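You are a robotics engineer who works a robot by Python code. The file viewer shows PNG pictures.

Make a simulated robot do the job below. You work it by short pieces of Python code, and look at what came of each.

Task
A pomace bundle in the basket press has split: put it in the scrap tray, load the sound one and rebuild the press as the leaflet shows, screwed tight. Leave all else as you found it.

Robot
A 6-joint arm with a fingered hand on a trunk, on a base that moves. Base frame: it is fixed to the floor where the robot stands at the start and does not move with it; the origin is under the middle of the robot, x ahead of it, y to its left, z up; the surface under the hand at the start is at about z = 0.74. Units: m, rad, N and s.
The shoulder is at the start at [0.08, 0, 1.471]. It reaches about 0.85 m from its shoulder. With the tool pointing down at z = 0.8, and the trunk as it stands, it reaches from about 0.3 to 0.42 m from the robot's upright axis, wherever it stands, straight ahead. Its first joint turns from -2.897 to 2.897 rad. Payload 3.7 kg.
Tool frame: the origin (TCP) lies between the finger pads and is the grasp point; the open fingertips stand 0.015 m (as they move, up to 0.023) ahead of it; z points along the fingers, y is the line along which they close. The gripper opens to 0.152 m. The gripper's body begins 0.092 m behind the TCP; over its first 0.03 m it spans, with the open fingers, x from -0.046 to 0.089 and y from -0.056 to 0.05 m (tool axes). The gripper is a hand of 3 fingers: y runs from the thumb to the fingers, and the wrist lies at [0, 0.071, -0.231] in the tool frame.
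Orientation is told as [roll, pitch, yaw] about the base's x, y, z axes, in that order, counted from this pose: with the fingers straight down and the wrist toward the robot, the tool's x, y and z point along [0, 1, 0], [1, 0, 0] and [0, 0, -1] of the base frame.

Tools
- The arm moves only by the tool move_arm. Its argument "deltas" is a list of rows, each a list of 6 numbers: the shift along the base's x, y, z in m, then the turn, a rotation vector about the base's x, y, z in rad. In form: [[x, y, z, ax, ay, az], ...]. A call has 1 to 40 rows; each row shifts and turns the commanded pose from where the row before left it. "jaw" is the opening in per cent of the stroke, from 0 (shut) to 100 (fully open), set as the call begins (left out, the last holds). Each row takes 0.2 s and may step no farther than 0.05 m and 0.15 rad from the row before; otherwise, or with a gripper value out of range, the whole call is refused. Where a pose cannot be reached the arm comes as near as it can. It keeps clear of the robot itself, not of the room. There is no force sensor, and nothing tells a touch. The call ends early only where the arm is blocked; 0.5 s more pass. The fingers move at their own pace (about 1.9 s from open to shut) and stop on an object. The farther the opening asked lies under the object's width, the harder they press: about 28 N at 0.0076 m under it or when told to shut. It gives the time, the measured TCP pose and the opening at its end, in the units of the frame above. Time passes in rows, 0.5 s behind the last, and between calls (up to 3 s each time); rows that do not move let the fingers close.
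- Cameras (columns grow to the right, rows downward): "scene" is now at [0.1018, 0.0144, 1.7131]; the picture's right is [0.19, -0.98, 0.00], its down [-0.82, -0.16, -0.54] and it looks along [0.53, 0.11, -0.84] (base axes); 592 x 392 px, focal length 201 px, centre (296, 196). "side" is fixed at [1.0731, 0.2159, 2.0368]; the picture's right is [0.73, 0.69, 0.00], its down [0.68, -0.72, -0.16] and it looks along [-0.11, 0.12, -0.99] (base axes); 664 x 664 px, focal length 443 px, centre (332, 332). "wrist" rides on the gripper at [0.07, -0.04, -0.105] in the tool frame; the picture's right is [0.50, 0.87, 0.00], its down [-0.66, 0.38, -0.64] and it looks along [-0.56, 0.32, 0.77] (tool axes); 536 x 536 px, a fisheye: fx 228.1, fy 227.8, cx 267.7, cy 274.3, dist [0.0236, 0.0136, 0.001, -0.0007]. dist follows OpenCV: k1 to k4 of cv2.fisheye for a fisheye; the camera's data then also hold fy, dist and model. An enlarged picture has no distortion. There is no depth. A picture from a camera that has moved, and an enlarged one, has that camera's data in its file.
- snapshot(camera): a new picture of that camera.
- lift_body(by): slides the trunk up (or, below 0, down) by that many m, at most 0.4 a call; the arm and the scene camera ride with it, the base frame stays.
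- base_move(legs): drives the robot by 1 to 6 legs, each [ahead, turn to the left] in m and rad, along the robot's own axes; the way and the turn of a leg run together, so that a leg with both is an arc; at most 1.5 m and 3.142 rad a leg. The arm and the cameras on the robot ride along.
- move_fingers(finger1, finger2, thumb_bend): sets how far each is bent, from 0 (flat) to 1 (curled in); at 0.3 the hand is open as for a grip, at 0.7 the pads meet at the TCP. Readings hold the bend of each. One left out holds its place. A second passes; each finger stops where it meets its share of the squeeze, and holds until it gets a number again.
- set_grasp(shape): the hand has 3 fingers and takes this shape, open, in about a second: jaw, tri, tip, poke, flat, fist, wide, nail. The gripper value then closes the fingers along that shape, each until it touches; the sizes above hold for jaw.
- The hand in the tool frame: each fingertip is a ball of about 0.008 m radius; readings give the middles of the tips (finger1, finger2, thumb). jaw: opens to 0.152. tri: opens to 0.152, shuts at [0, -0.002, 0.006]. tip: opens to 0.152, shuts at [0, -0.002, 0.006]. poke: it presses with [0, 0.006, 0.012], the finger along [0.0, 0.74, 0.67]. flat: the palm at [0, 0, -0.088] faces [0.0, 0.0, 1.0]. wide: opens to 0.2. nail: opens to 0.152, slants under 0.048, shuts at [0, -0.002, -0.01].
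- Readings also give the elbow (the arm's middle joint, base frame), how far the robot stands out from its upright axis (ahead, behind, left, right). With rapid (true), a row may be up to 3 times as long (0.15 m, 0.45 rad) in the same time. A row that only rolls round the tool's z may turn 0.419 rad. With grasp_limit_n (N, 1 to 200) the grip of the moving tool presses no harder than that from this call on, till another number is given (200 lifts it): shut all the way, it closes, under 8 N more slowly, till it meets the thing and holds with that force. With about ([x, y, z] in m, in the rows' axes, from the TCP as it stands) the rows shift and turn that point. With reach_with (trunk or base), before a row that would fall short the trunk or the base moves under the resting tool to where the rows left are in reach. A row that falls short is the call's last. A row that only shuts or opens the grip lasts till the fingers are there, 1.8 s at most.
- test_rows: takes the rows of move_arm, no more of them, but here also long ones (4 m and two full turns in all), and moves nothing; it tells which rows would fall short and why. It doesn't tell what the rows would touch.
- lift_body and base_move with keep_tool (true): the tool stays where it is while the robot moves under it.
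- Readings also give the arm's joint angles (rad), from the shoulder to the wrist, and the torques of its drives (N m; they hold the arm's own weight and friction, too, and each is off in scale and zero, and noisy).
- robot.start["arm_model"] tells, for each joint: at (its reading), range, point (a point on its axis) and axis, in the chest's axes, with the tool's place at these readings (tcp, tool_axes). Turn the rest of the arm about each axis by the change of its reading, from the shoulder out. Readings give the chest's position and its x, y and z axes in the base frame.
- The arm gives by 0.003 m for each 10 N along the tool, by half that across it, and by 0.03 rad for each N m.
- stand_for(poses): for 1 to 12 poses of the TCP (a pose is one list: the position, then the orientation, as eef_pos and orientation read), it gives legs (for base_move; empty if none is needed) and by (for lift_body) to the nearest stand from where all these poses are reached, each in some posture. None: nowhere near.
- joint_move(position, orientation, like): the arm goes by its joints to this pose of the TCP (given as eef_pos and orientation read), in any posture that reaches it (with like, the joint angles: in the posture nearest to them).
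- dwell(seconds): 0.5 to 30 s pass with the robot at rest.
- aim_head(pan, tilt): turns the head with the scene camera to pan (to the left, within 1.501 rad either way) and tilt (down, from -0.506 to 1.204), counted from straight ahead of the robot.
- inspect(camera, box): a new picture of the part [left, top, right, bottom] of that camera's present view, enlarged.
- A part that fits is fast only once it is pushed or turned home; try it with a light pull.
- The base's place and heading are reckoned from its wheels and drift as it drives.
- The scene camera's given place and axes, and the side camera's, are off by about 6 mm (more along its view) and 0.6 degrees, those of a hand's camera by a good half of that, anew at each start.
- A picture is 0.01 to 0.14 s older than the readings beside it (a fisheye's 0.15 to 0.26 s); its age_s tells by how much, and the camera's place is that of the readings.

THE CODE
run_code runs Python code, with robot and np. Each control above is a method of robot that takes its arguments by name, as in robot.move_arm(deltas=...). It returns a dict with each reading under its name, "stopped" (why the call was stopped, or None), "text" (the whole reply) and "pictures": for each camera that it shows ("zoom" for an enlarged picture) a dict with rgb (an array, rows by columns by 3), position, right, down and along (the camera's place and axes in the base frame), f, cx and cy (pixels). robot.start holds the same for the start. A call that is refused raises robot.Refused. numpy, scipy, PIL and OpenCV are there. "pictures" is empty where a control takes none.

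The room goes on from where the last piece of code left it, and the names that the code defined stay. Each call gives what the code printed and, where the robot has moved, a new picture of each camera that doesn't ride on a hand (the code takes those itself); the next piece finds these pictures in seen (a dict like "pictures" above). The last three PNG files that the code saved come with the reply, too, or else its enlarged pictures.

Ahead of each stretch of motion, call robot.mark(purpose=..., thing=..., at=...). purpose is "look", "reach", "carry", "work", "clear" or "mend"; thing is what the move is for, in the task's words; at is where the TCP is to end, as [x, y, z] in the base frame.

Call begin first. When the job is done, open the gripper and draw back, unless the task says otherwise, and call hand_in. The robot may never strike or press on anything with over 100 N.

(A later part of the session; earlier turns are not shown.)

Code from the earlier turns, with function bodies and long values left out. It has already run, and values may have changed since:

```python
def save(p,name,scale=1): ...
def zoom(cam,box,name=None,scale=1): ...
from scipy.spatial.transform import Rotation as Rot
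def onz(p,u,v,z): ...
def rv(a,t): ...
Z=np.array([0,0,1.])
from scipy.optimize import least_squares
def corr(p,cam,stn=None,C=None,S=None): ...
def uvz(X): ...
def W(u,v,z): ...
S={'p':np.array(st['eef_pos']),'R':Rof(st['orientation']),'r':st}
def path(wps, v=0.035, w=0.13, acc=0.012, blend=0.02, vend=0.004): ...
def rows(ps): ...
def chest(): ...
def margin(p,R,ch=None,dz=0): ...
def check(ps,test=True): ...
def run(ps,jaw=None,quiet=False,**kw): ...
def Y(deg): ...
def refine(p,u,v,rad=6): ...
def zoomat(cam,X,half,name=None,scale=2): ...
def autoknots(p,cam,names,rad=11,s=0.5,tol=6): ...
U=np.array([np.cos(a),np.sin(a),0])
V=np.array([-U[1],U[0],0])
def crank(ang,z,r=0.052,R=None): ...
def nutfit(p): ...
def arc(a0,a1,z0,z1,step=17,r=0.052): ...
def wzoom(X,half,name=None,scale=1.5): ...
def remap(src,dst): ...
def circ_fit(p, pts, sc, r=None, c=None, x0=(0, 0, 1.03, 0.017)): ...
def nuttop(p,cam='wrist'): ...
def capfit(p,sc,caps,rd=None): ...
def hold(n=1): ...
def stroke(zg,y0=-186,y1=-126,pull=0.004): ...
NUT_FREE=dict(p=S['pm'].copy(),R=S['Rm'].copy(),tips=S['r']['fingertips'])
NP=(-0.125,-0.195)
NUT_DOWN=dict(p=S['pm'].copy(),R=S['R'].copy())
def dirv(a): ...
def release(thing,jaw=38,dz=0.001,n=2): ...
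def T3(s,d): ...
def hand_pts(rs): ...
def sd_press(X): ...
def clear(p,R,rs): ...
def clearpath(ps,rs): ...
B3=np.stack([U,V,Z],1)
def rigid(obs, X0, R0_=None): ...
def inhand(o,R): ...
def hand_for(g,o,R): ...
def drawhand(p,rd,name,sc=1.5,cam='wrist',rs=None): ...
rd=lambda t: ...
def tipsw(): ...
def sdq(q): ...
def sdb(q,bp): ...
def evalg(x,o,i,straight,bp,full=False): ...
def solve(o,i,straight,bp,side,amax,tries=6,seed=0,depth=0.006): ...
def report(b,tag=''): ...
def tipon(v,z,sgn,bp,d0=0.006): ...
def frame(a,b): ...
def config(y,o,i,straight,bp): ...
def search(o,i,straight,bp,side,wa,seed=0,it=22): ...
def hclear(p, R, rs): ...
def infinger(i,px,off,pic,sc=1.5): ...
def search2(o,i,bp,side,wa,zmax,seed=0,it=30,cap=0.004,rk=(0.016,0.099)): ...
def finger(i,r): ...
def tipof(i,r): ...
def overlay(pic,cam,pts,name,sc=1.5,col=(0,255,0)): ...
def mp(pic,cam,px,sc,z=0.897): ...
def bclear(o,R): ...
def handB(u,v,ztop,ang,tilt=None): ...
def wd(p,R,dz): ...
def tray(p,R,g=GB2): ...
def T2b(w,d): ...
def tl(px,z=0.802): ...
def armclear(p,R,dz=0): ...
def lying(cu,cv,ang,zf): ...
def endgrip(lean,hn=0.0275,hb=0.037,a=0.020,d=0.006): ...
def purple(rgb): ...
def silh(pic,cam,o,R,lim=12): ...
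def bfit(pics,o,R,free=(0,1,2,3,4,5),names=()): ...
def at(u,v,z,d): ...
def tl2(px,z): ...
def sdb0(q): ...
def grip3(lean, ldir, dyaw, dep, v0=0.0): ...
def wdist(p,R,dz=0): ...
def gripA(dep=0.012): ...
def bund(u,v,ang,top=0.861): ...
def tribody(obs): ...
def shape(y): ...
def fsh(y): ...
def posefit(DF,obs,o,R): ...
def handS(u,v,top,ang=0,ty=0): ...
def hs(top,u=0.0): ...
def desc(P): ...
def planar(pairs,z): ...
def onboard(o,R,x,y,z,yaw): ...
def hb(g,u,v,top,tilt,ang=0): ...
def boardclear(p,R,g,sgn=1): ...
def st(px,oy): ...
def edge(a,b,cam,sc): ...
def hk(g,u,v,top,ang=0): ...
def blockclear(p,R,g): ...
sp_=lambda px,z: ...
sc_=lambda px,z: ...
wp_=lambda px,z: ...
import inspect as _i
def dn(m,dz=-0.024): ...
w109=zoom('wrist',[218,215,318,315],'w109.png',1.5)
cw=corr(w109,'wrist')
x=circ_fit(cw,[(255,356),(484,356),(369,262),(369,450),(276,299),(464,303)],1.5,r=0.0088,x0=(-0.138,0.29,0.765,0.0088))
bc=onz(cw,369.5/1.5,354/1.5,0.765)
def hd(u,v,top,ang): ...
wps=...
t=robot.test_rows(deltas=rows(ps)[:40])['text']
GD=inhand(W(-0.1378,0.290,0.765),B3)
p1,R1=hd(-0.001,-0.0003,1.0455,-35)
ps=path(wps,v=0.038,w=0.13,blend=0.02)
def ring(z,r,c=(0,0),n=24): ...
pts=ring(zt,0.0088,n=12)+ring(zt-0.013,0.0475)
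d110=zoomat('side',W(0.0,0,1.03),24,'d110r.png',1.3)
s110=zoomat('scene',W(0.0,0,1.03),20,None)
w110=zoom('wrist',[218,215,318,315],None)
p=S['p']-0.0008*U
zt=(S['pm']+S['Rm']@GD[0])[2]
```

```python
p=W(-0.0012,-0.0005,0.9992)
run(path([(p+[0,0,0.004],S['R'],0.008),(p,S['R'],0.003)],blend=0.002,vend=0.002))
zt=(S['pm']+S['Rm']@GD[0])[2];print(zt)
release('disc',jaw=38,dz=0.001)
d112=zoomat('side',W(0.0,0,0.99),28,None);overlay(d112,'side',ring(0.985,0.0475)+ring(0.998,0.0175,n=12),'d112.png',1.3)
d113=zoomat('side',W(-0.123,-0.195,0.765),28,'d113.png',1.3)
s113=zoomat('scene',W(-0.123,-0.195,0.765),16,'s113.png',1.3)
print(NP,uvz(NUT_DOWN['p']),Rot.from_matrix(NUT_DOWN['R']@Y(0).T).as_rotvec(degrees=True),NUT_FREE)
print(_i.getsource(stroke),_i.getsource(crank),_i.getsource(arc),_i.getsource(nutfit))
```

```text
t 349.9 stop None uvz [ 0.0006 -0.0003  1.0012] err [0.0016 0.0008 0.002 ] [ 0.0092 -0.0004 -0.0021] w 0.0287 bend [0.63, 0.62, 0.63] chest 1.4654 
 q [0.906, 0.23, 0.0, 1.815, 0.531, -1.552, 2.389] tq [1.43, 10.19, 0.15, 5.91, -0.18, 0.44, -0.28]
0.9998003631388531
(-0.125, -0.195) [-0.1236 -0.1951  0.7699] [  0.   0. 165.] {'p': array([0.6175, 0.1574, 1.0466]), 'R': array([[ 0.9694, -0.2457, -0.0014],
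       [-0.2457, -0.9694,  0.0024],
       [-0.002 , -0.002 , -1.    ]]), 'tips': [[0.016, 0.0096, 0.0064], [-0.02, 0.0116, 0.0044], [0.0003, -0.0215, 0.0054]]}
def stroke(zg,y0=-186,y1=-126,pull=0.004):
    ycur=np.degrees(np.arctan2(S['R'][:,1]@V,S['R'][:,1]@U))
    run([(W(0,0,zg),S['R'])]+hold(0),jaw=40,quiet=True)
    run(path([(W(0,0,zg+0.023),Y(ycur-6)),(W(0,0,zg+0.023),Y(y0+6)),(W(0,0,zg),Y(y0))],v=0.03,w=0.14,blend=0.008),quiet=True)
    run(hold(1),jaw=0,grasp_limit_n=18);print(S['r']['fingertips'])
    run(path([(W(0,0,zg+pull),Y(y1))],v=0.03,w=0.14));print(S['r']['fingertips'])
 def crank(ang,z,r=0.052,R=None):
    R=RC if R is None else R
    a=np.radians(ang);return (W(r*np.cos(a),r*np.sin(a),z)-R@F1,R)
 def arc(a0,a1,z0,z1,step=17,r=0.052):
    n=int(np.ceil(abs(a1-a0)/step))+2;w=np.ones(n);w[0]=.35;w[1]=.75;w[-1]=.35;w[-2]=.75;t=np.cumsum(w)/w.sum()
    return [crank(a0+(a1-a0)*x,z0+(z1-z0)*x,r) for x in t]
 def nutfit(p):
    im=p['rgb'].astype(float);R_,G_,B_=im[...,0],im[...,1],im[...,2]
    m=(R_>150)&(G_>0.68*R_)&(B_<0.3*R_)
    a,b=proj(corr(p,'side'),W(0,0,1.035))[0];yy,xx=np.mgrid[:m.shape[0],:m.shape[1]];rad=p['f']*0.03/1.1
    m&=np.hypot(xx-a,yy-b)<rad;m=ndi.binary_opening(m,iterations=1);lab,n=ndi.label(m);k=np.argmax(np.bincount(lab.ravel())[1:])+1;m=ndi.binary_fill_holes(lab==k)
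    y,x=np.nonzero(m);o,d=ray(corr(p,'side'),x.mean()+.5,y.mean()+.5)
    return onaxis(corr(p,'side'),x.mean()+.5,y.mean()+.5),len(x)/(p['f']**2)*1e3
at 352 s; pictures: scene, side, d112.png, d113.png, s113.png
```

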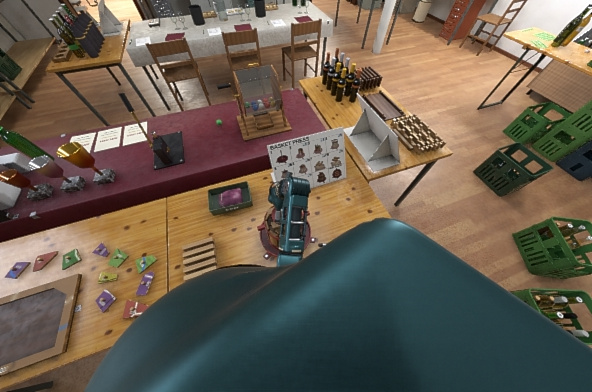

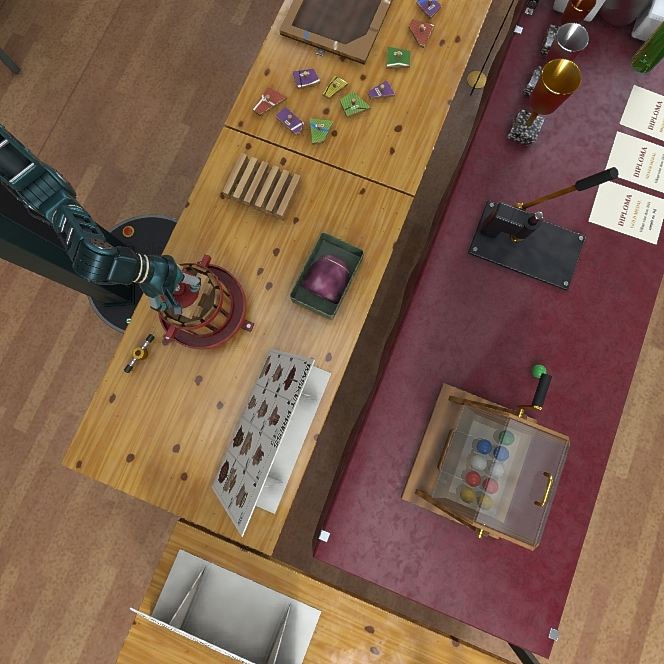

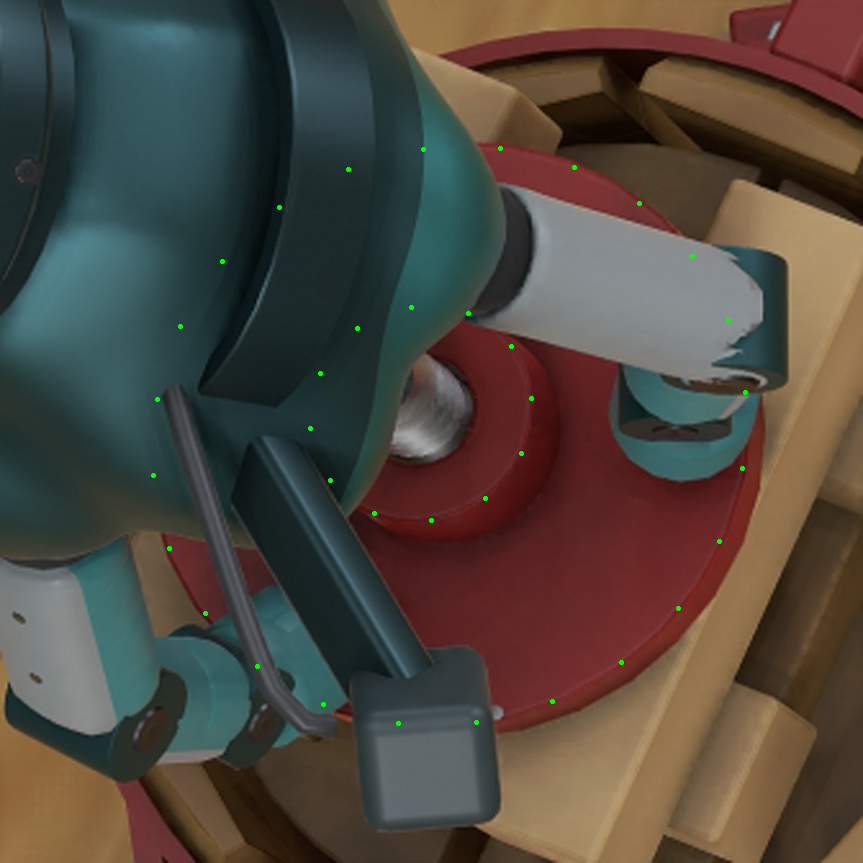

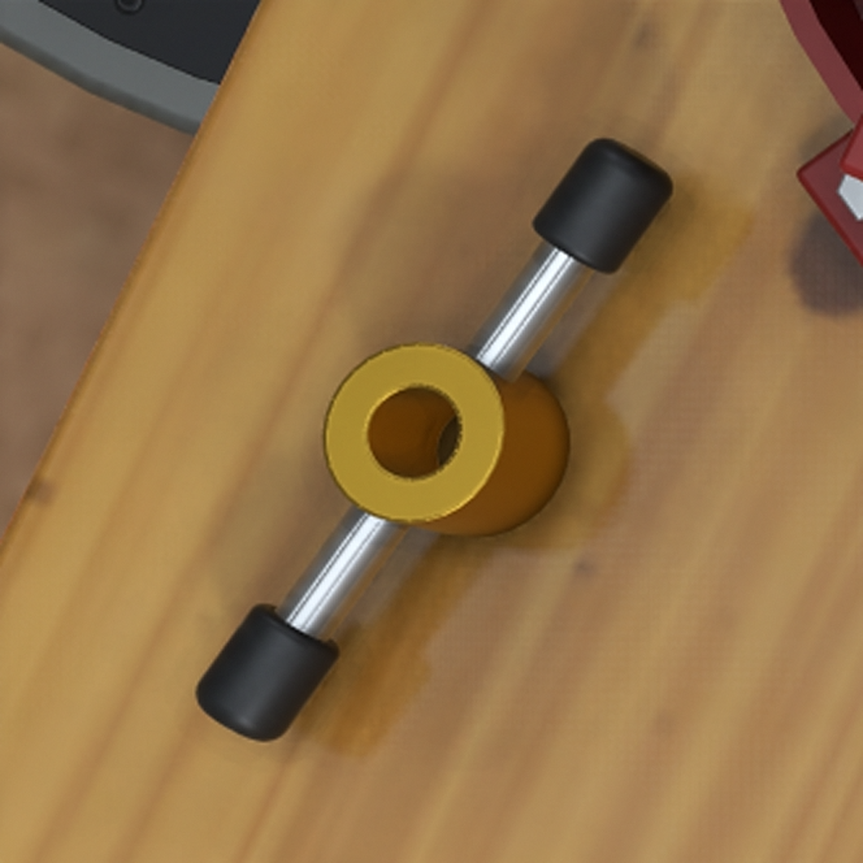

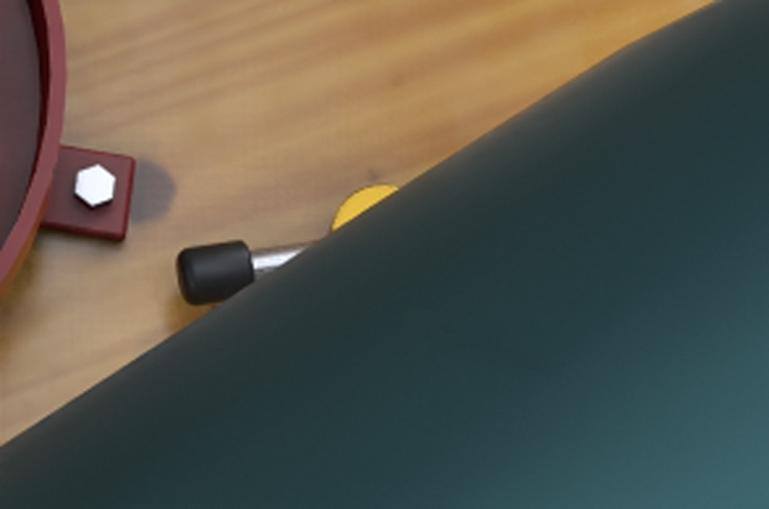

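```python
c=corr(d113,'side')
NC=onz(c,414/1.3,432/1.3,0.774);k1=uvz(onz(c,603/1.3,206/1.3,0.7653));k2=uvz(onz(c,268/1.3,672/1.3,0.7653))
ba=np.degrees(np.arctan2(*(k1-k2)[1::-1]));print(uvz(NC),(k1+k2)/2,ba)
yw=ba-270;Rg=Y(yw);n=uvz(NC);pg=W(n[0]-0.0005,n[1],0.7725)
q=uvz(S['p'])
wps=[(W(q[0],q[1],1.02),S['R'],0.02),(W(q[0]-0.002,q[1]-0.002,1.048),Y(-158)),(W(-0.065,-0.11,1.02),Y(-178)),(W(n[0],n[1],0.90),Rg),(pg+[0,0,0.035],Rg),(pg,Rg,0.012)]
ps=path(wps,v=0.04,w=0.14,blend=0.014)
for p,R in ps:
    a=armclear(p,R)
    print(uvz(p).round(3),hclear(p,R,[0.039]*3)[:,:3].min(0).round(3),a['m'],a['cl'],a['q'])
t=robot.test_rows(deltas=rows(ps)[:40])['text'];print(t[:300])
```

```text
[-0.1212 -0.1942  0.774 ] [-0.1207 -0.1941  0.7653] 78.8759230693888
[-0.001 -0.001  1.012] [0.022 0.076 0.084] 0.41 [0.182 0.238 0.241] [ 0.9   0.24  0.    1.85  0.52 -1.59  2.41]
[-0.002 -0.001  1.034] [0.022 0.096 0.103] 0.35 [0.201 0.239 0.24 ] [ 0.9   0.26  0.    1.91  0.51 -1.65  2.47]
[-0.012 -0.018  1.044] [0.018 0.103 0.108] 0.33 [0.212 0.24  0.24 ] [ 0.94  0.27  0.    1.95  0.49 -1.68  2.51]
[-0.031 -0.051  1.035] [0.029 0.093 0.098] 0.35 [0.218 0.245 0.246] [ 1.04  0.24  0.    1.95  0.48 -1.65  2.51]
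[-0.051 -0.085  1.027] [0.065 0.084 0.089] 0.38 [0.226 0.25  0.251] [ 1.13  0.23  0.    1.94  0.48 -1.62  2.51]
[-0.069 -0.115  1.012] [0.1   0.077 0.077] 0.44 [0.232 0.255 0.256] [ 1.22  0.21  0.    1.89  0.47 -1.57  2.49]
[-0.083 -0.137  0.982] [0.119 0.069 0.058] 0.53 [0.225 0.251 0.253] [ 1.28  0.19  0.    1.81  0.48 -1.47  2.43]
[-0.097 -0.158  0.951] [0.132 0.077 0.062] 0.63 [0.222 0.24  0.243] [ 1.34  0.18  0.    1.7   0.49 -1.37  2.38]
[-0.111 -0.18   0.921] [0.153 0.091 0.08 ] 0.68 [0.224 0.226 0.228] [ 1.4   0.19  0.    1.58  0.5  -1.27  2.32]
[-0.121 -0.194  0.887] [0.17  0.101 0.091] 0.75 [0.223 0.21  0.212] [ 1.44  0.2   0.    1.43  0.53 -1.15  2.25]
[-0.121 -0.194  0.849] [0.171 0.099 0.09 ] 0.84 [0.212 0.184 0.185] [ 1.44  0.22  0.    1.26  0.57 -1.02  2.16]
[-0.122 -0.194  0.821] [0.171 0.096 0.087] 0.93 [0.207 0.167 0.167] [ 1.45  0.25  0.    1.11  0.61 -0.92  2.07]
[-0.122 -0.194  0.805] [0.171 0.096 0.087] 0.97 [0.205 0.158 0.158] [ 1.45  0.27  0.    1.    0.65 -0.86  2.01]
[-0.122 -0.194  0.793] [0.171 0.096 0.087] 0.88 [0.205 0.153 0.152] [ 1.45  0.29  0.    0.92  0.69 -0.81  1.96]
[-0.122 -0.194  0.782] [0.171 0.096 0.087] 0.78 [0.205 0.147 0.147] [ 1.45  0.32  0.    0.82  0.73 -0.76  1.9 ]
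[-0.122 -0.194  0.773] [0.171 0.096 0.087] 0.69 [0.205 0.144 0.143] [ 1.45  0.35  0.    0.73  0.78 -0.71  1.83]
every row is in reach
fingertips at the last pose, as now bent (base frame): [[0.564, -0.102, 0.766], [0.552, -0.039, 0.766], [0.613, -0.06, 0.766]]
at 352 s; pictures: scene, side
```

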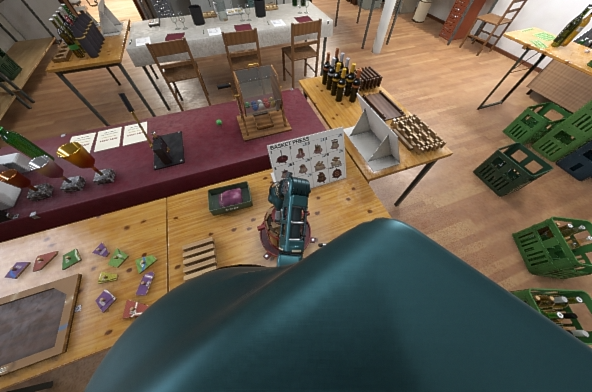

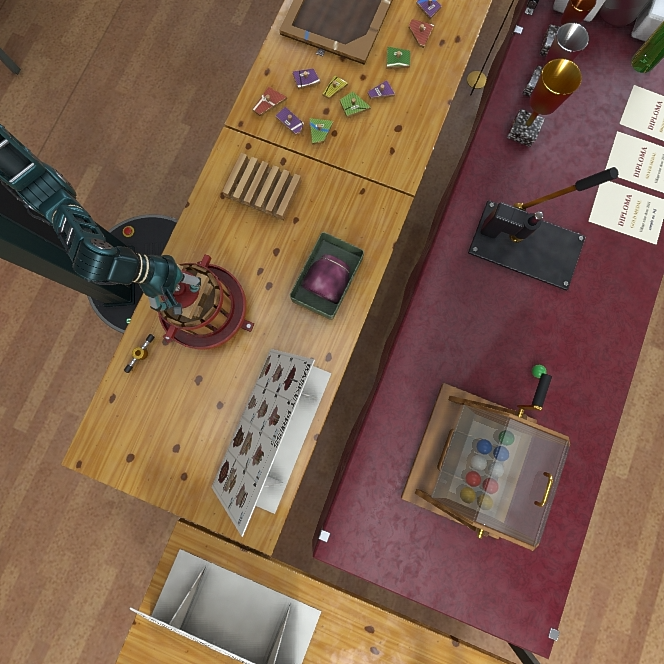

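```python
robot.mark(purpose='reach',thing='nut',at=list(map(float,pg)))
run(ps,jaw=40)
print(tipsw())
w114=zoom('wrist',[168,150,368,350],'w114.png',1.3)
d114=zoomat('side',W(0.0,0,0.99),34,'d114.png',1.3)
```

```text
t 355.1 stop None uvz [-0.1203 -0.1936  0.772 ] err [ 0.001   0.001  -0.0005] [ 0.0034 -0.0075 -0.0035] w 0.0605 bend [0.54, 0.54, 0.54] chest 1.4653 
 q [1.449, 0.354, 0.0, 0.717, 0.798, -0.707, 1.819] tq [0.81, 11.69, -0.11, 5.86, 0.33, 0.01, -0.11]
[[-0.1461 -0.2219  0.7654]
 [-0.1324 -0.1576  0.7662]
 [-0.0819 -0.2007  0.7672]]
at 355 s; pictures: scene, side, w114.png, d114.png
```

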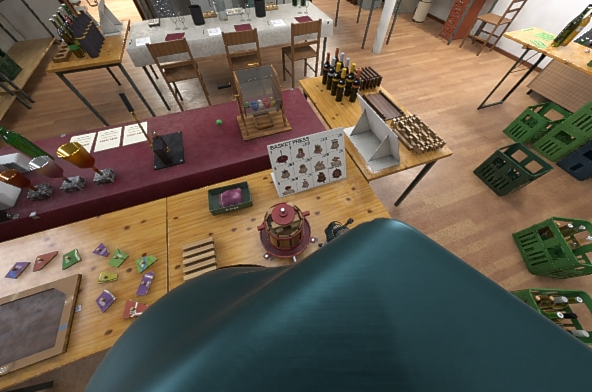

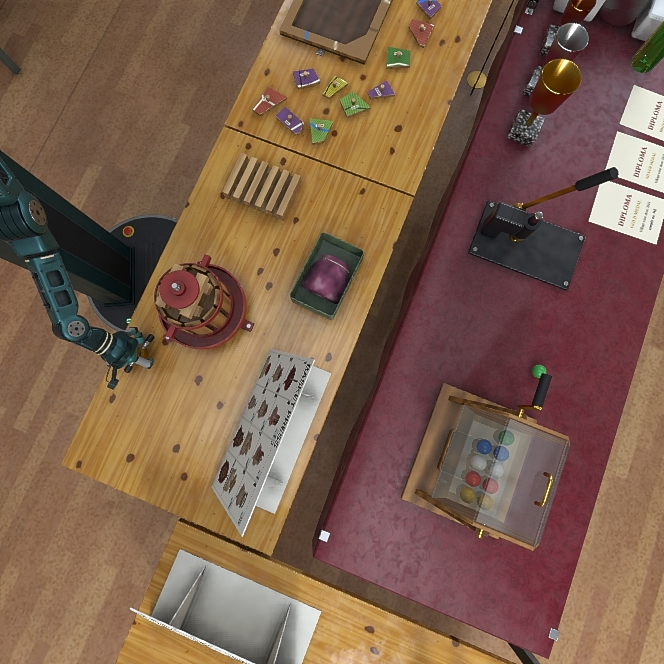

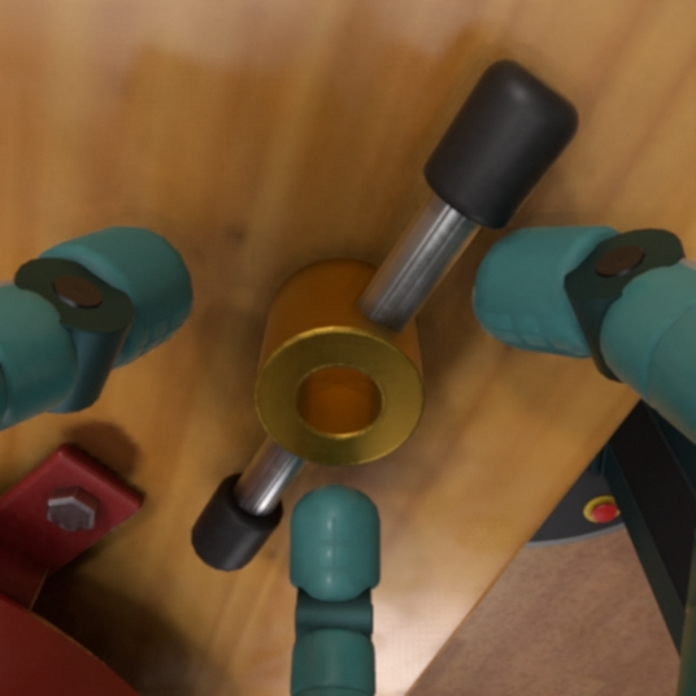

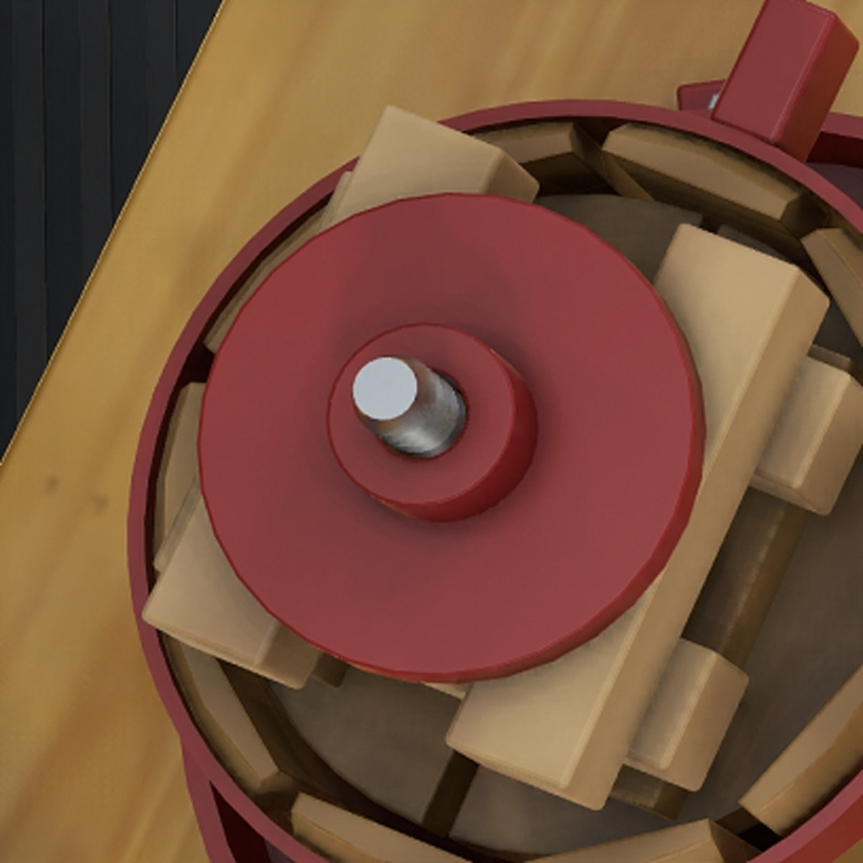

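```python
run(hold(4),jaw=0,grasp_limit_n=18)
print(tipsw(),S['r']['fingertips'])
w115=zoom('wrist',[208,200,328,320],'w115.png',1.5)
w116=zoom('wrist',[168,150,368,350],'w116.png',1.3)
```

```text
t 357.3 stop None uvz [-0.1208 -0.1933  0.7719] err [ 0.0005  0.0011 -0.0006] [ 0.0035 -0.0075 -0.0015] w 0.0275 bend [0.64, 0.62, 0.62] chest 1.4652 
 q [1.45, 0.353, 0.0, 0.721, 0.798, -0.709, 1.819] tq [0.98, 12.69, -0.19, 5.1, 0.67, -0.02, -0.18]
[[-0.1337 -0.208   0.7657]
 [-0.1287 -0.1717  0.7658]
 [-0.0988 -0.1972  0.7659]] [[0.017, 0.0099, 0.0061], [-0.0196, 0.012, 0.006], [-0.0004, -0.0223, 0.0062]]
at 357 s; pictures: scene, side, w115.png, w116.png
```

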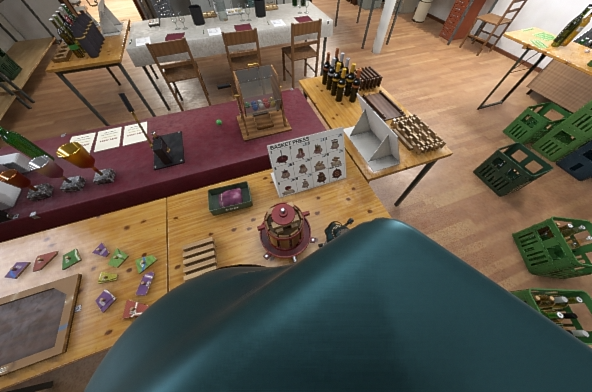

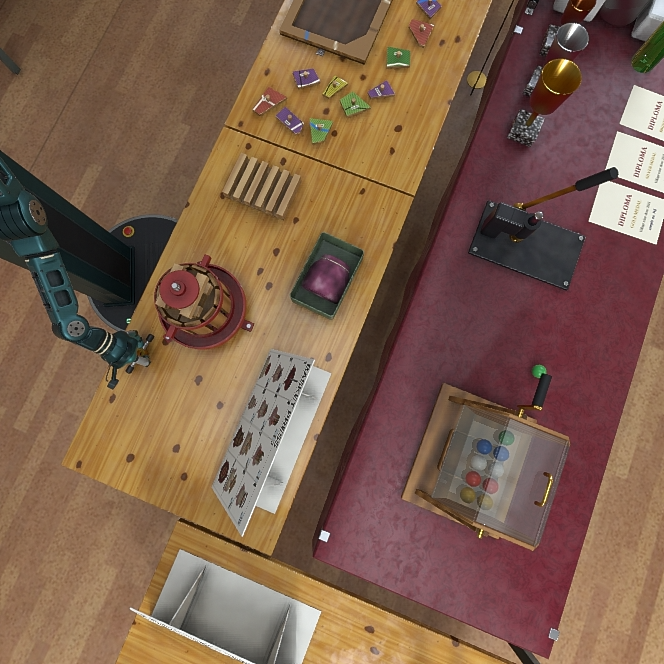

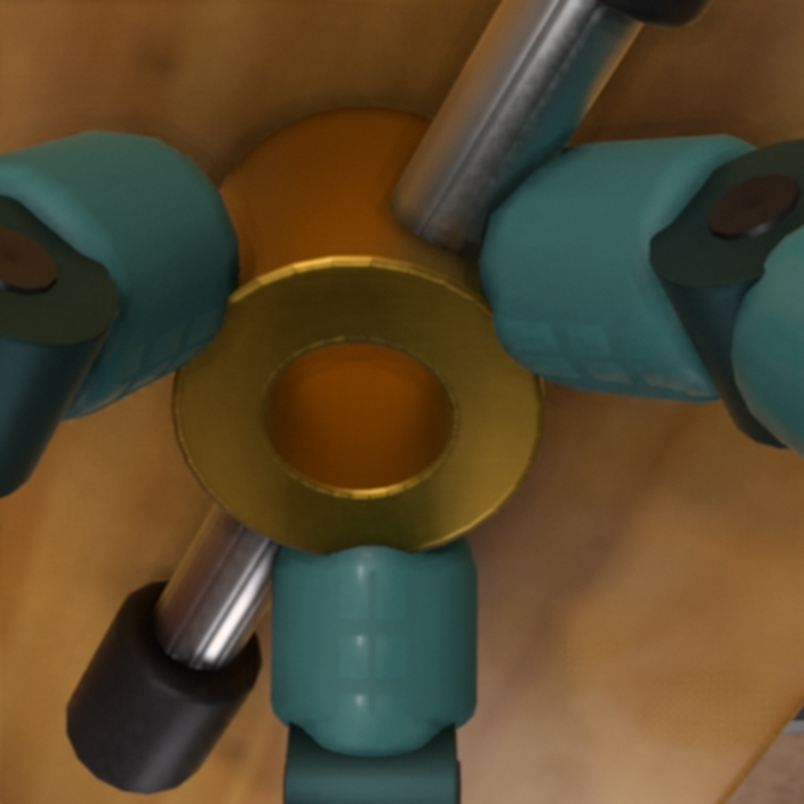

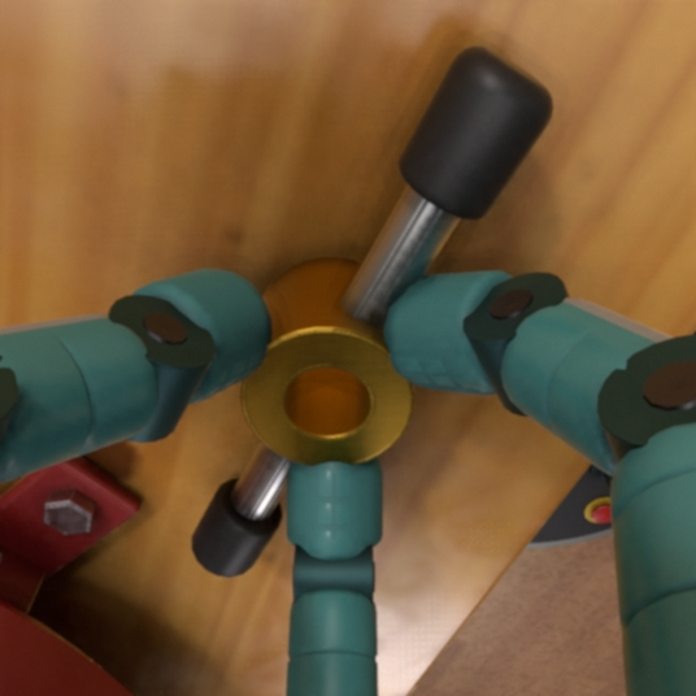

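```python
cw=corr(w115,'wrist')
x=circ_fit(cw,[(174,405),(544,402),(360,256),(230,297),(215,503),(500,508),(490,300),(315,552),(430,549)],1.5,r=0.0172,x0=(-0.12,-0.193,0.774,0.0172));print(x)
print(circ_fit(cw,[(265,415),(457,415),(360,338),(360,496)],1.5,r=0.0088,x0=(-0.12,-0.193,0.774,0.0088)))
nc=onz(cw,360/1.5,411/1.5,0.774);print(uvz(nc),inhand(nc,B3)[0])
GN=inhand(W(x[0],x[1],0.774),B3);print(GN[0])
def hn(u,v,top,ang): return hand_for(GN,W(u,v,top),rv(Z,np.radians(ang))@B3)
A0=-127-yw
p1,R1=hn(-0.001,-0.0003,1.053,A0);print(uvz(p1),margin(p1,R1),margin(p1+[0,0,0.006],R1))
q=uvz(S['p'])
wps=[(S['p']+[0,0,0.03],S['R'],0.015),(W(-0.118,-0.19,0.95),Y(-189)),(W(-0.065,-0.115,1.056),Y(-168)),(p1+[0,0,0.006],Y(-136)),(p1,R1,0.008)]
ps=path(wps,v=0.036,w=0.13,blend=0.014)
for p,R in ps:
    a=armclear(p,R);o=uvz(p+R@GN[0]);ends=np.array([uvz(p+R@(GN[0]+[s*0.06,0,0.0087])) for s in (-1,1)])
    print(uvz(p).round(3),'bottom %.3f to axis %.3f'%(o[2]-0.03,np.hypot(*o[:2])),np.hypot(ends[:,0],ends[:,1]).round(3),a['m'],a['cl'])
t=robot.test_rows(deltas=rows(ps)[:40])['text'];print(t[:300])
```

```text
[-0.1201 -0.1924  0.773   0.0172]
[-0.1199 -0.1939  0.775   0.0088]
[-0.1197 -0.1941  0.774 ] [ 0.0006 -0.0012 -0.0021]
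[-0.001  -0.0005 -0.0021]
[-0.0005 -0.0013  1.0509] (array([ 0.9423,  0.3766,  0.    ,  1.8   ,  0.7527, -1.9271,  2.0966]), np.float64(0.08007886786660667)) (array([ 0.9423,  0.3847,  0.    ,  1.812 ,  0.7579, -1.9417,  2.1113]), np.float64(0.0654238820831281))
[-0.122 -0.194  0.784] bottom 0.756 to axis 0.228 [0.173 0.285] 0.8 [0.205 0.148 0.147]
[-0.122 -0.194  0.798] bottom 0.770 to axis 0.228 [0.173 0.285] 0.92 [0.205 0.155 0.154]
[-0.121 -0.194  0.815] bottom 0.787 to axis 0.228 [0.173 0.284] 0.95 [0.206 0.163 0.164]
[-0.121 -0.193  0.843] bottom 0.815 to axis 0.227 [0.172 0.283] 0.87 [0.21  0.179 0.18 ]
[-0.12  -0.192  0.878] bottom 0.850 to axis 0.225 [0.171 0.282] 0.79 [0.218 0.202 0.204]
[-0.119 -0.191  0.913] bottom 0.885 to axis 0.224 [0.17 0.28] 0.72 [0.231 0.228 0.23 ]
[-0.117 -0.189  0.948] bottom 0.920 to axis 0.221 [0.167 0.277] 0.64 [0.246 0.252 0.253]
[-0.105 -0.172  0.975] bottom 0.947 to axis 0.201 [0.15  0.256] 0.53 [0.248 0.259 0.261]
[-0.092 -0.153  1.002] bottom 0.974 to axis 0.178 [0.131 0.231] 0.43 [0.248 0.259 0.26 ]
[-0.079 -0.135  1.028] bottom 1.000 to axis 0.155 [0.113 0.206] 0.33 [0.249 0.253 0.254]
[-0.066 -0.115  1.053] bottom 1.025 to axis 0.132 [0.096 0.181] 0.24 [0.248 0.247 0.248]
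[-0.051 -0.091  1.056] bottom 1.028 to axis 0.103 [0.078 0.15 ] 0.21 [0.24  0.243 0.244]
[-0.036 -0.065  1.056] bottom 1.028 to axis 0.073 [0.064 0.118] 0.18 [0.23  0.239 0.241]
[-0.022 -0.039  1.057] bottom 1.029 to axis 0.044 [0.056 0.089] 0.16 [0.22  0.235 0.237]
[-0.01  -0.017  1.057] bottom 1.029 to axis 0.019 [0.057 0.069] 0.15 [0.213 0.232 0.234]
[-0.003 -0.005  1.057] bottom 1.029 to axis 0.005 [0.059 0.061] 0.14 [0.209 0.231 0.232]
[-0.001 -0.002  1.056] bottom 1.028 to axis 0.002 [0.06 0.06] 0.13 [0.207 0.23  0.232]
[-0.    -0.001  1.055] bottom 1.027 to axis 0.001 [0.06 0.06] 0.12 [0.206 0.23  0.232]
[-0.    -0.001  1.054] bottom 1.026 to axis 0.001 [0.061 0.059] 0.11 [0.206 0.23  0.231]
[-0.    -0.001  1.053] bottom 1.025 to axis 0.001 [0.061 0.059] 0.1 [0.205 0.23  0.231]
[-0.    -0.001  1.052] bottom 1.024 to axis 0.001 [0.061 0.059] 0.09 [0.204 0.23  0.231]
[-0.    -0.001  1.051] bottom 1.023 to axis 0.001 [0.061 0.059] 0.08 [0.203 0.23  0.231]
every row is in reach
fingertips at the last pose, as now bent (base frame): [[0.631, 0.143, 1.044], [0.595, 0.151, 1.045], [0.623, 0.178, 1.045]]
at 357 s; pictures: scene, side
```

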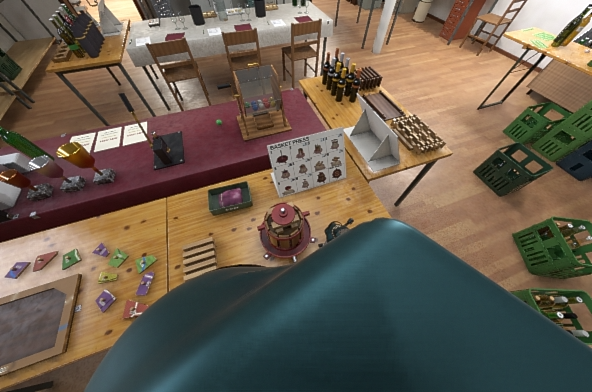

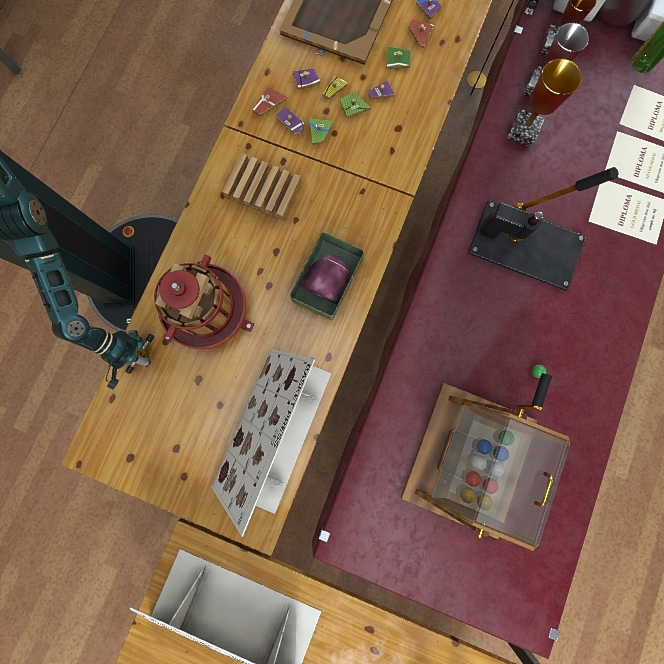

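```python
p1,R1=hn(-0.0012,-0.0003,1.0535,A0)
wps=[(S['p']+[0,0,0.03],S['R'],0.015),(W(-0.118,-0.19,0.95),Y(-187)),(W(-0.065,-0.115,1.056),Y(-158)),(p1+[0,0,0.006],R1),(p1,R1,0.006)]
ps=path(wps,v=0.036,w=0.13,blend=0.014)
print(np.round([margin(*a)[1] for a in ps],2))
robot.mark(purpose='carry',thing='nut',at=list(map(float,W(0,0,1.043))))
run(ps)
o=S['pm']+S['Rm']@GN[0];print(uvz(o),S['r']['fingertips'])
zt=o[2]
pts=ring(zt,0.0088,n=12)+ring(zt,0.0172,n=16)+ring(zt-0.03,0.0172,n=16)
d117=zoomat('side',W(0.0,0,1.03),18,'d117r.png',1.3);overlay(d117,'side',pts,'d117.png',1.3)
s117=zoomat('scene',W(0.0,0,1.03),16,None);overlay(s117,'scene',pts,'s117.png',1.6)
w117=zoom('wrist',[208,200,328,320],None);overlay(w117,'wrist',pts,'w117.png',1.5)
```

```text
[0.8  0.91 0.96 0.89 0.82 0.76 0.65 0.53 0.42 0.3  0.2  0.14 0.12 0.1  0.08 0.07 0.07 0.08]
t 361.4 stop None uvz [-0.0003 -0.0018  1.0522] err [ 0.0006 -0.0004  0.0008] [ 0.0089 -0.0014 -0.0022] w 0.027 bend [0.65, 0.62, 0.63] chest 1.4653 
 q [0.948, 0.379, 0.0, 1.794, 0.761, -1.923, 2.096] tq [0.38, 13.66, -0.32, 6.73, 0.82, 0.33, -0.08]
[-0.0008 -0.0009  1.0543] [[0.0154, 0.009, 0.0061], [-0.0196, 0.012, 0.006], [-0.0002, -0.0212, 0.0052]]
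at 361 s; pictures: scene, side, d117.png, s117.png, w117.png
```

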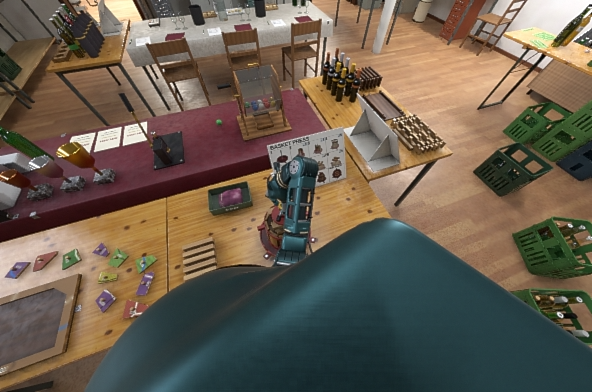

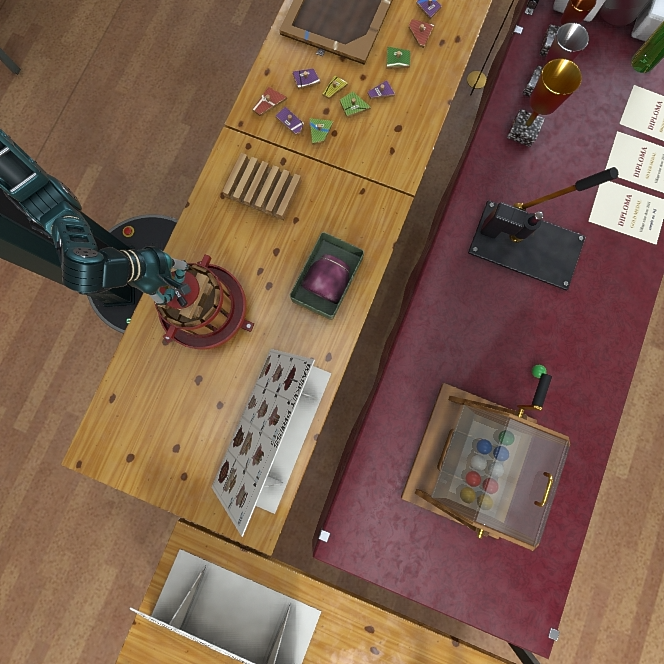

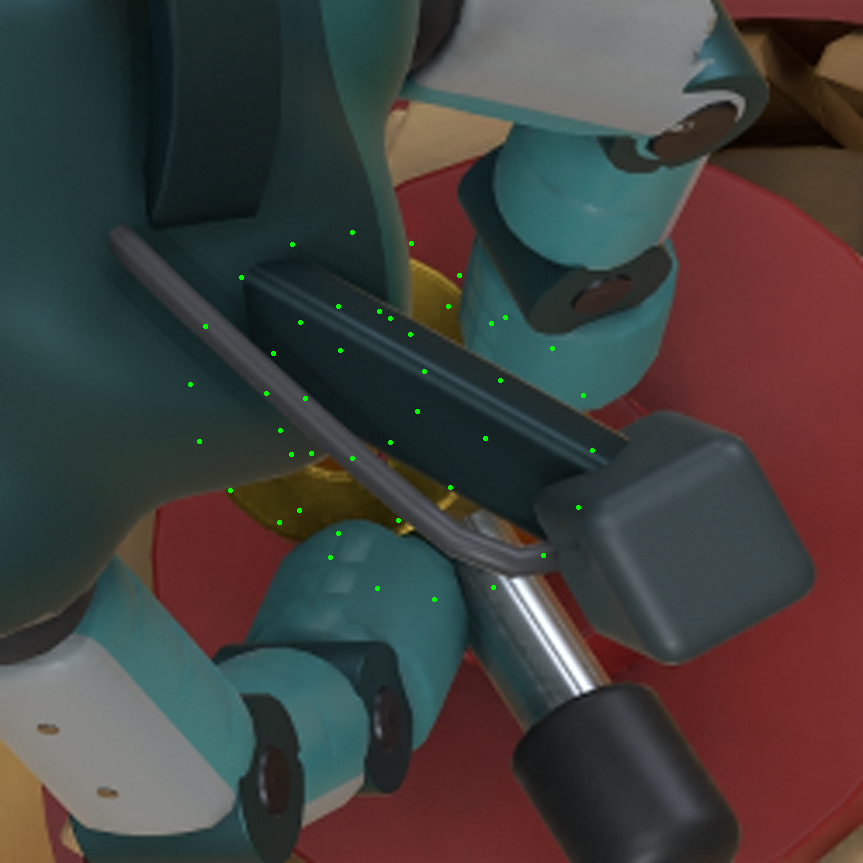

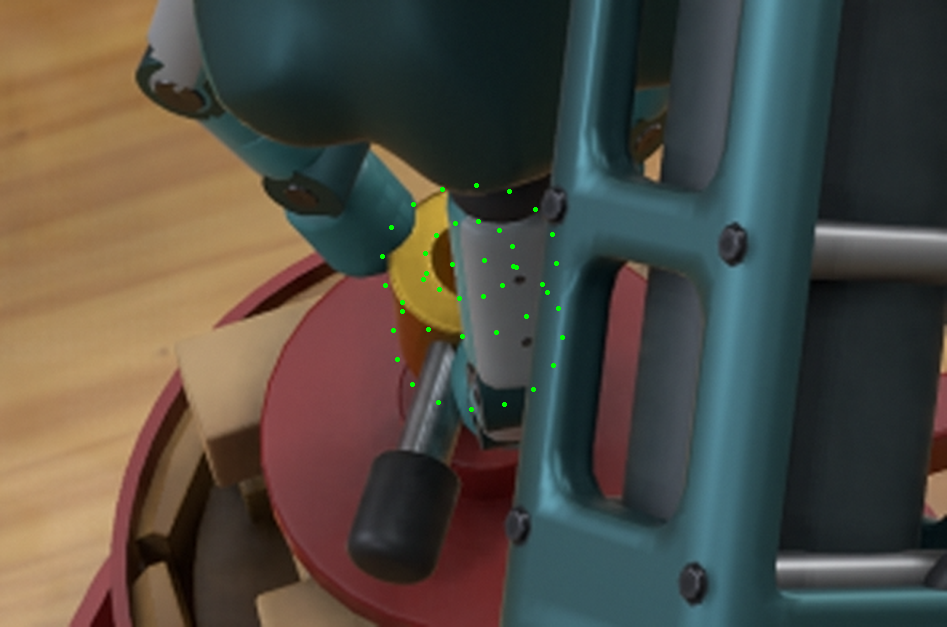

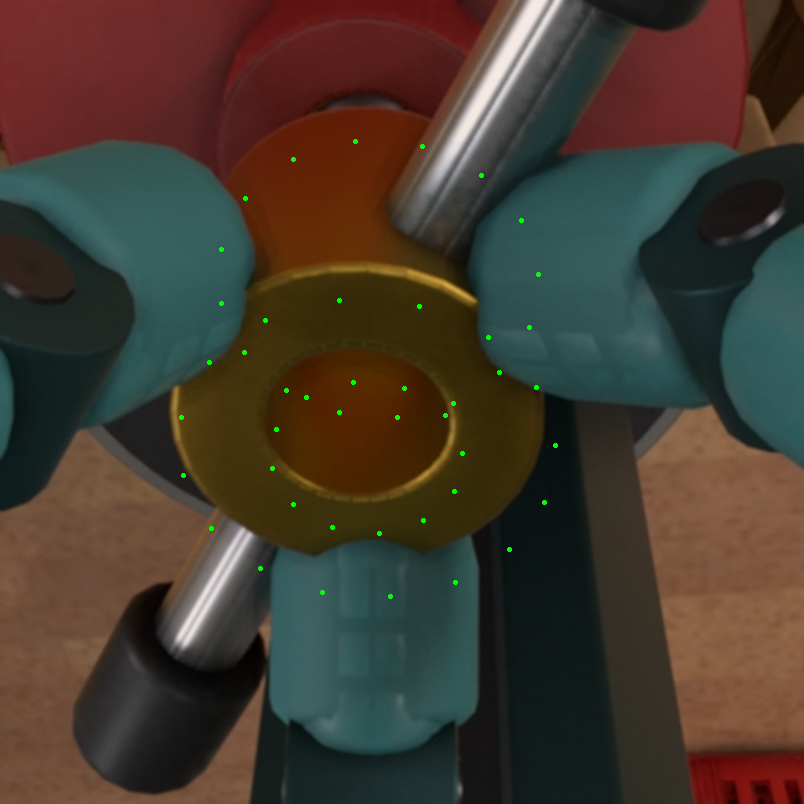

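```python
for nm,pp,sc in (('s117r.png',s117,1.6),('w117r.png',w117,1.5)): save(pp,nm,sc)
cs=corr(d117,'side');cc=corr(s117,'scene');cw=corr(w117,'wrist')
O=[(cs,1.3,0.0172,[(411,258),(438,273),(460,295),(228,490),(255,520),(283,539)]),
   (cc,1.6,0.0172,[(388,268),(393,240),(415,205),(444,192),(404,305),(432,328),(458,335)]),
   (cw,1.5,0.0172,[(171,410),(544,408),(360,263),(246,290),(478,302),(213,508),(500,512),(312,554)]),
   (cw,1.5,0.0088,[(264,420),(457,420),(360,345),(360,501)])]
def f(x,O=O): return np.array([(np.linalg.norm(uvz(onz(c,a/sc,b/sc,x[2]))[:2]-x[:2])-r)*1000 for c,sc,r,P in O for a,b in P])
s=least_squares(f,[0,0,1.054],x_scale=.01);print(s.x,s.fun.round(1))
for k in ([0],[1],[2,3]):
    for z in (1.052,1.054):
        s=least_squares(lambda x:f(np.r_[x,z],[O[i] for i in k]),[0,0],x_scale=.01);print(k,z,s.x,np.abs(s.fun).max().round(1))
print(tipsw().mean(0))
```

```text
[ 0.0015 -0.0006  1.0513] [-0.4 -0.9 -1.6  0.7  0.7  0.7 -0.9 -1.  -0.1 -0.5 -0.9 -0.4 -0.3  1.4 -1.3  0.2  0.9 -0.7  1.3 -1.4 -0.2  1.2 -0.9  0.3  0.2]
[0] 1.052 [ 0.0008 -0.0013] 0.7
[0] 1.054 [ 0.0018 -0.0016] 0.7
[1] 1.052 [ 0.001  -0.0014] 0.4
[1] 1.054 [-0.0002 -0.0012] 0.4
[2, 3] 1.052 [0.0024 0.0006] 0.6
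[2, 3] 1.054 [0.0038 0.0003] 0.9
[-0.0013 -0.0008  1.0464]
at 361 s; pictures: s117r.png, w117r.png
```

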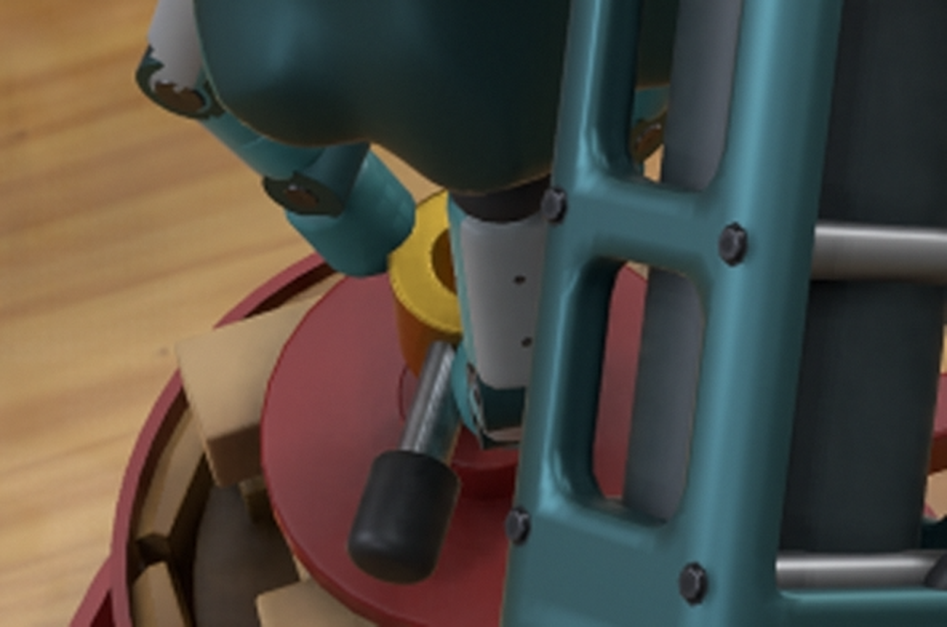

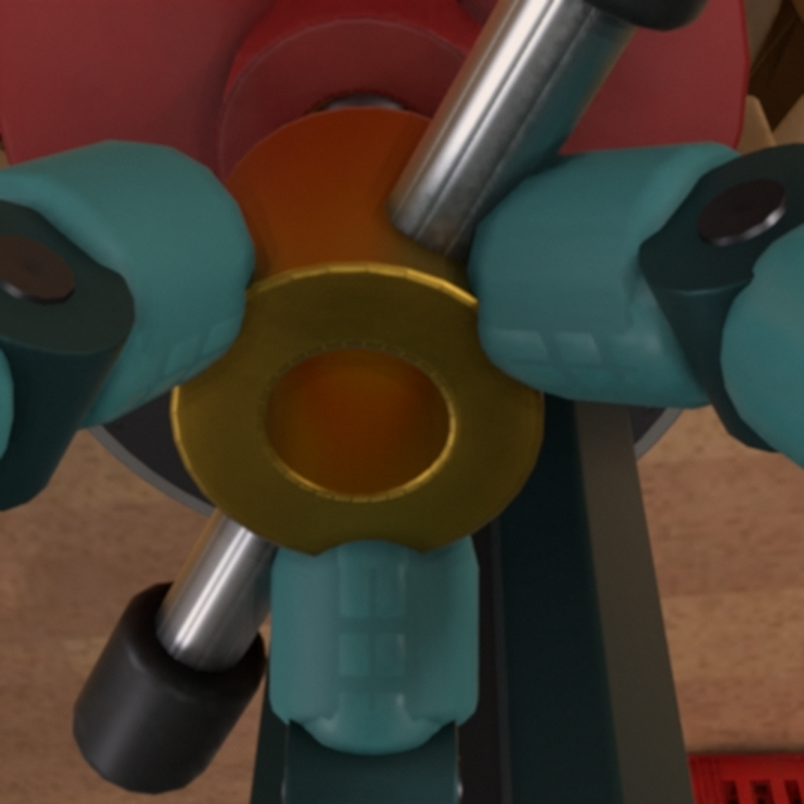

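```python
p=S['p']-0.0007*U+0.0008*V
pz=lambda p,z: np.array([p[0],p[1],z])
run(path([(pz(p,1.049),S['R'],0.003),(pz(p,1.0415),S['R'],0.003)],blend=0.001,vend=0.002))
print(S['r']['fingertips'])
def nutlook(k,z=1.044):
    pts=ring(z,0.0088,n=12)+ring(z,0.0172,n=16)
    d=zoomat('side',W(0.0,0,1.03),18,None);overlay(d,'side',pts,f'd{k}.png',1.2)
    s=zoomat('scene',W(0.0,0,1.03),16,None);overlay(s,'scene',pts,f's{k}.png',1.5)
    w=zoom('wrist',[208,200,328,320],None);overlay(w,'wrist',pts,f'w{k}.png',1.3)
    return d,s,w
L118=nutlook(118)
```

```text
t 362.7 stop None uvz [ 0.0002 -0.0003  1.0436] err [0.0014 0.0007 0.0021] [ 0.0087 -0.0024 -0.0052] w 0.0276 bend [0.65, 0.62, 0.62] chest 1.4654 
 q [0.946, 0.365, 0.0, 1.782, 0.754, -1.901, 2.079] tq [0.78, 10.16, -0.03, 4.66, 0.39, -0.31, 0.04]
[[0.0173, 0.0101, 0.0058], [-0.0196, 0.012, 0.006], [0.0004, -0.021, 0.0055]]
at 363 s; pictures: scene, side, d118.png, s118.png, w118.png
```

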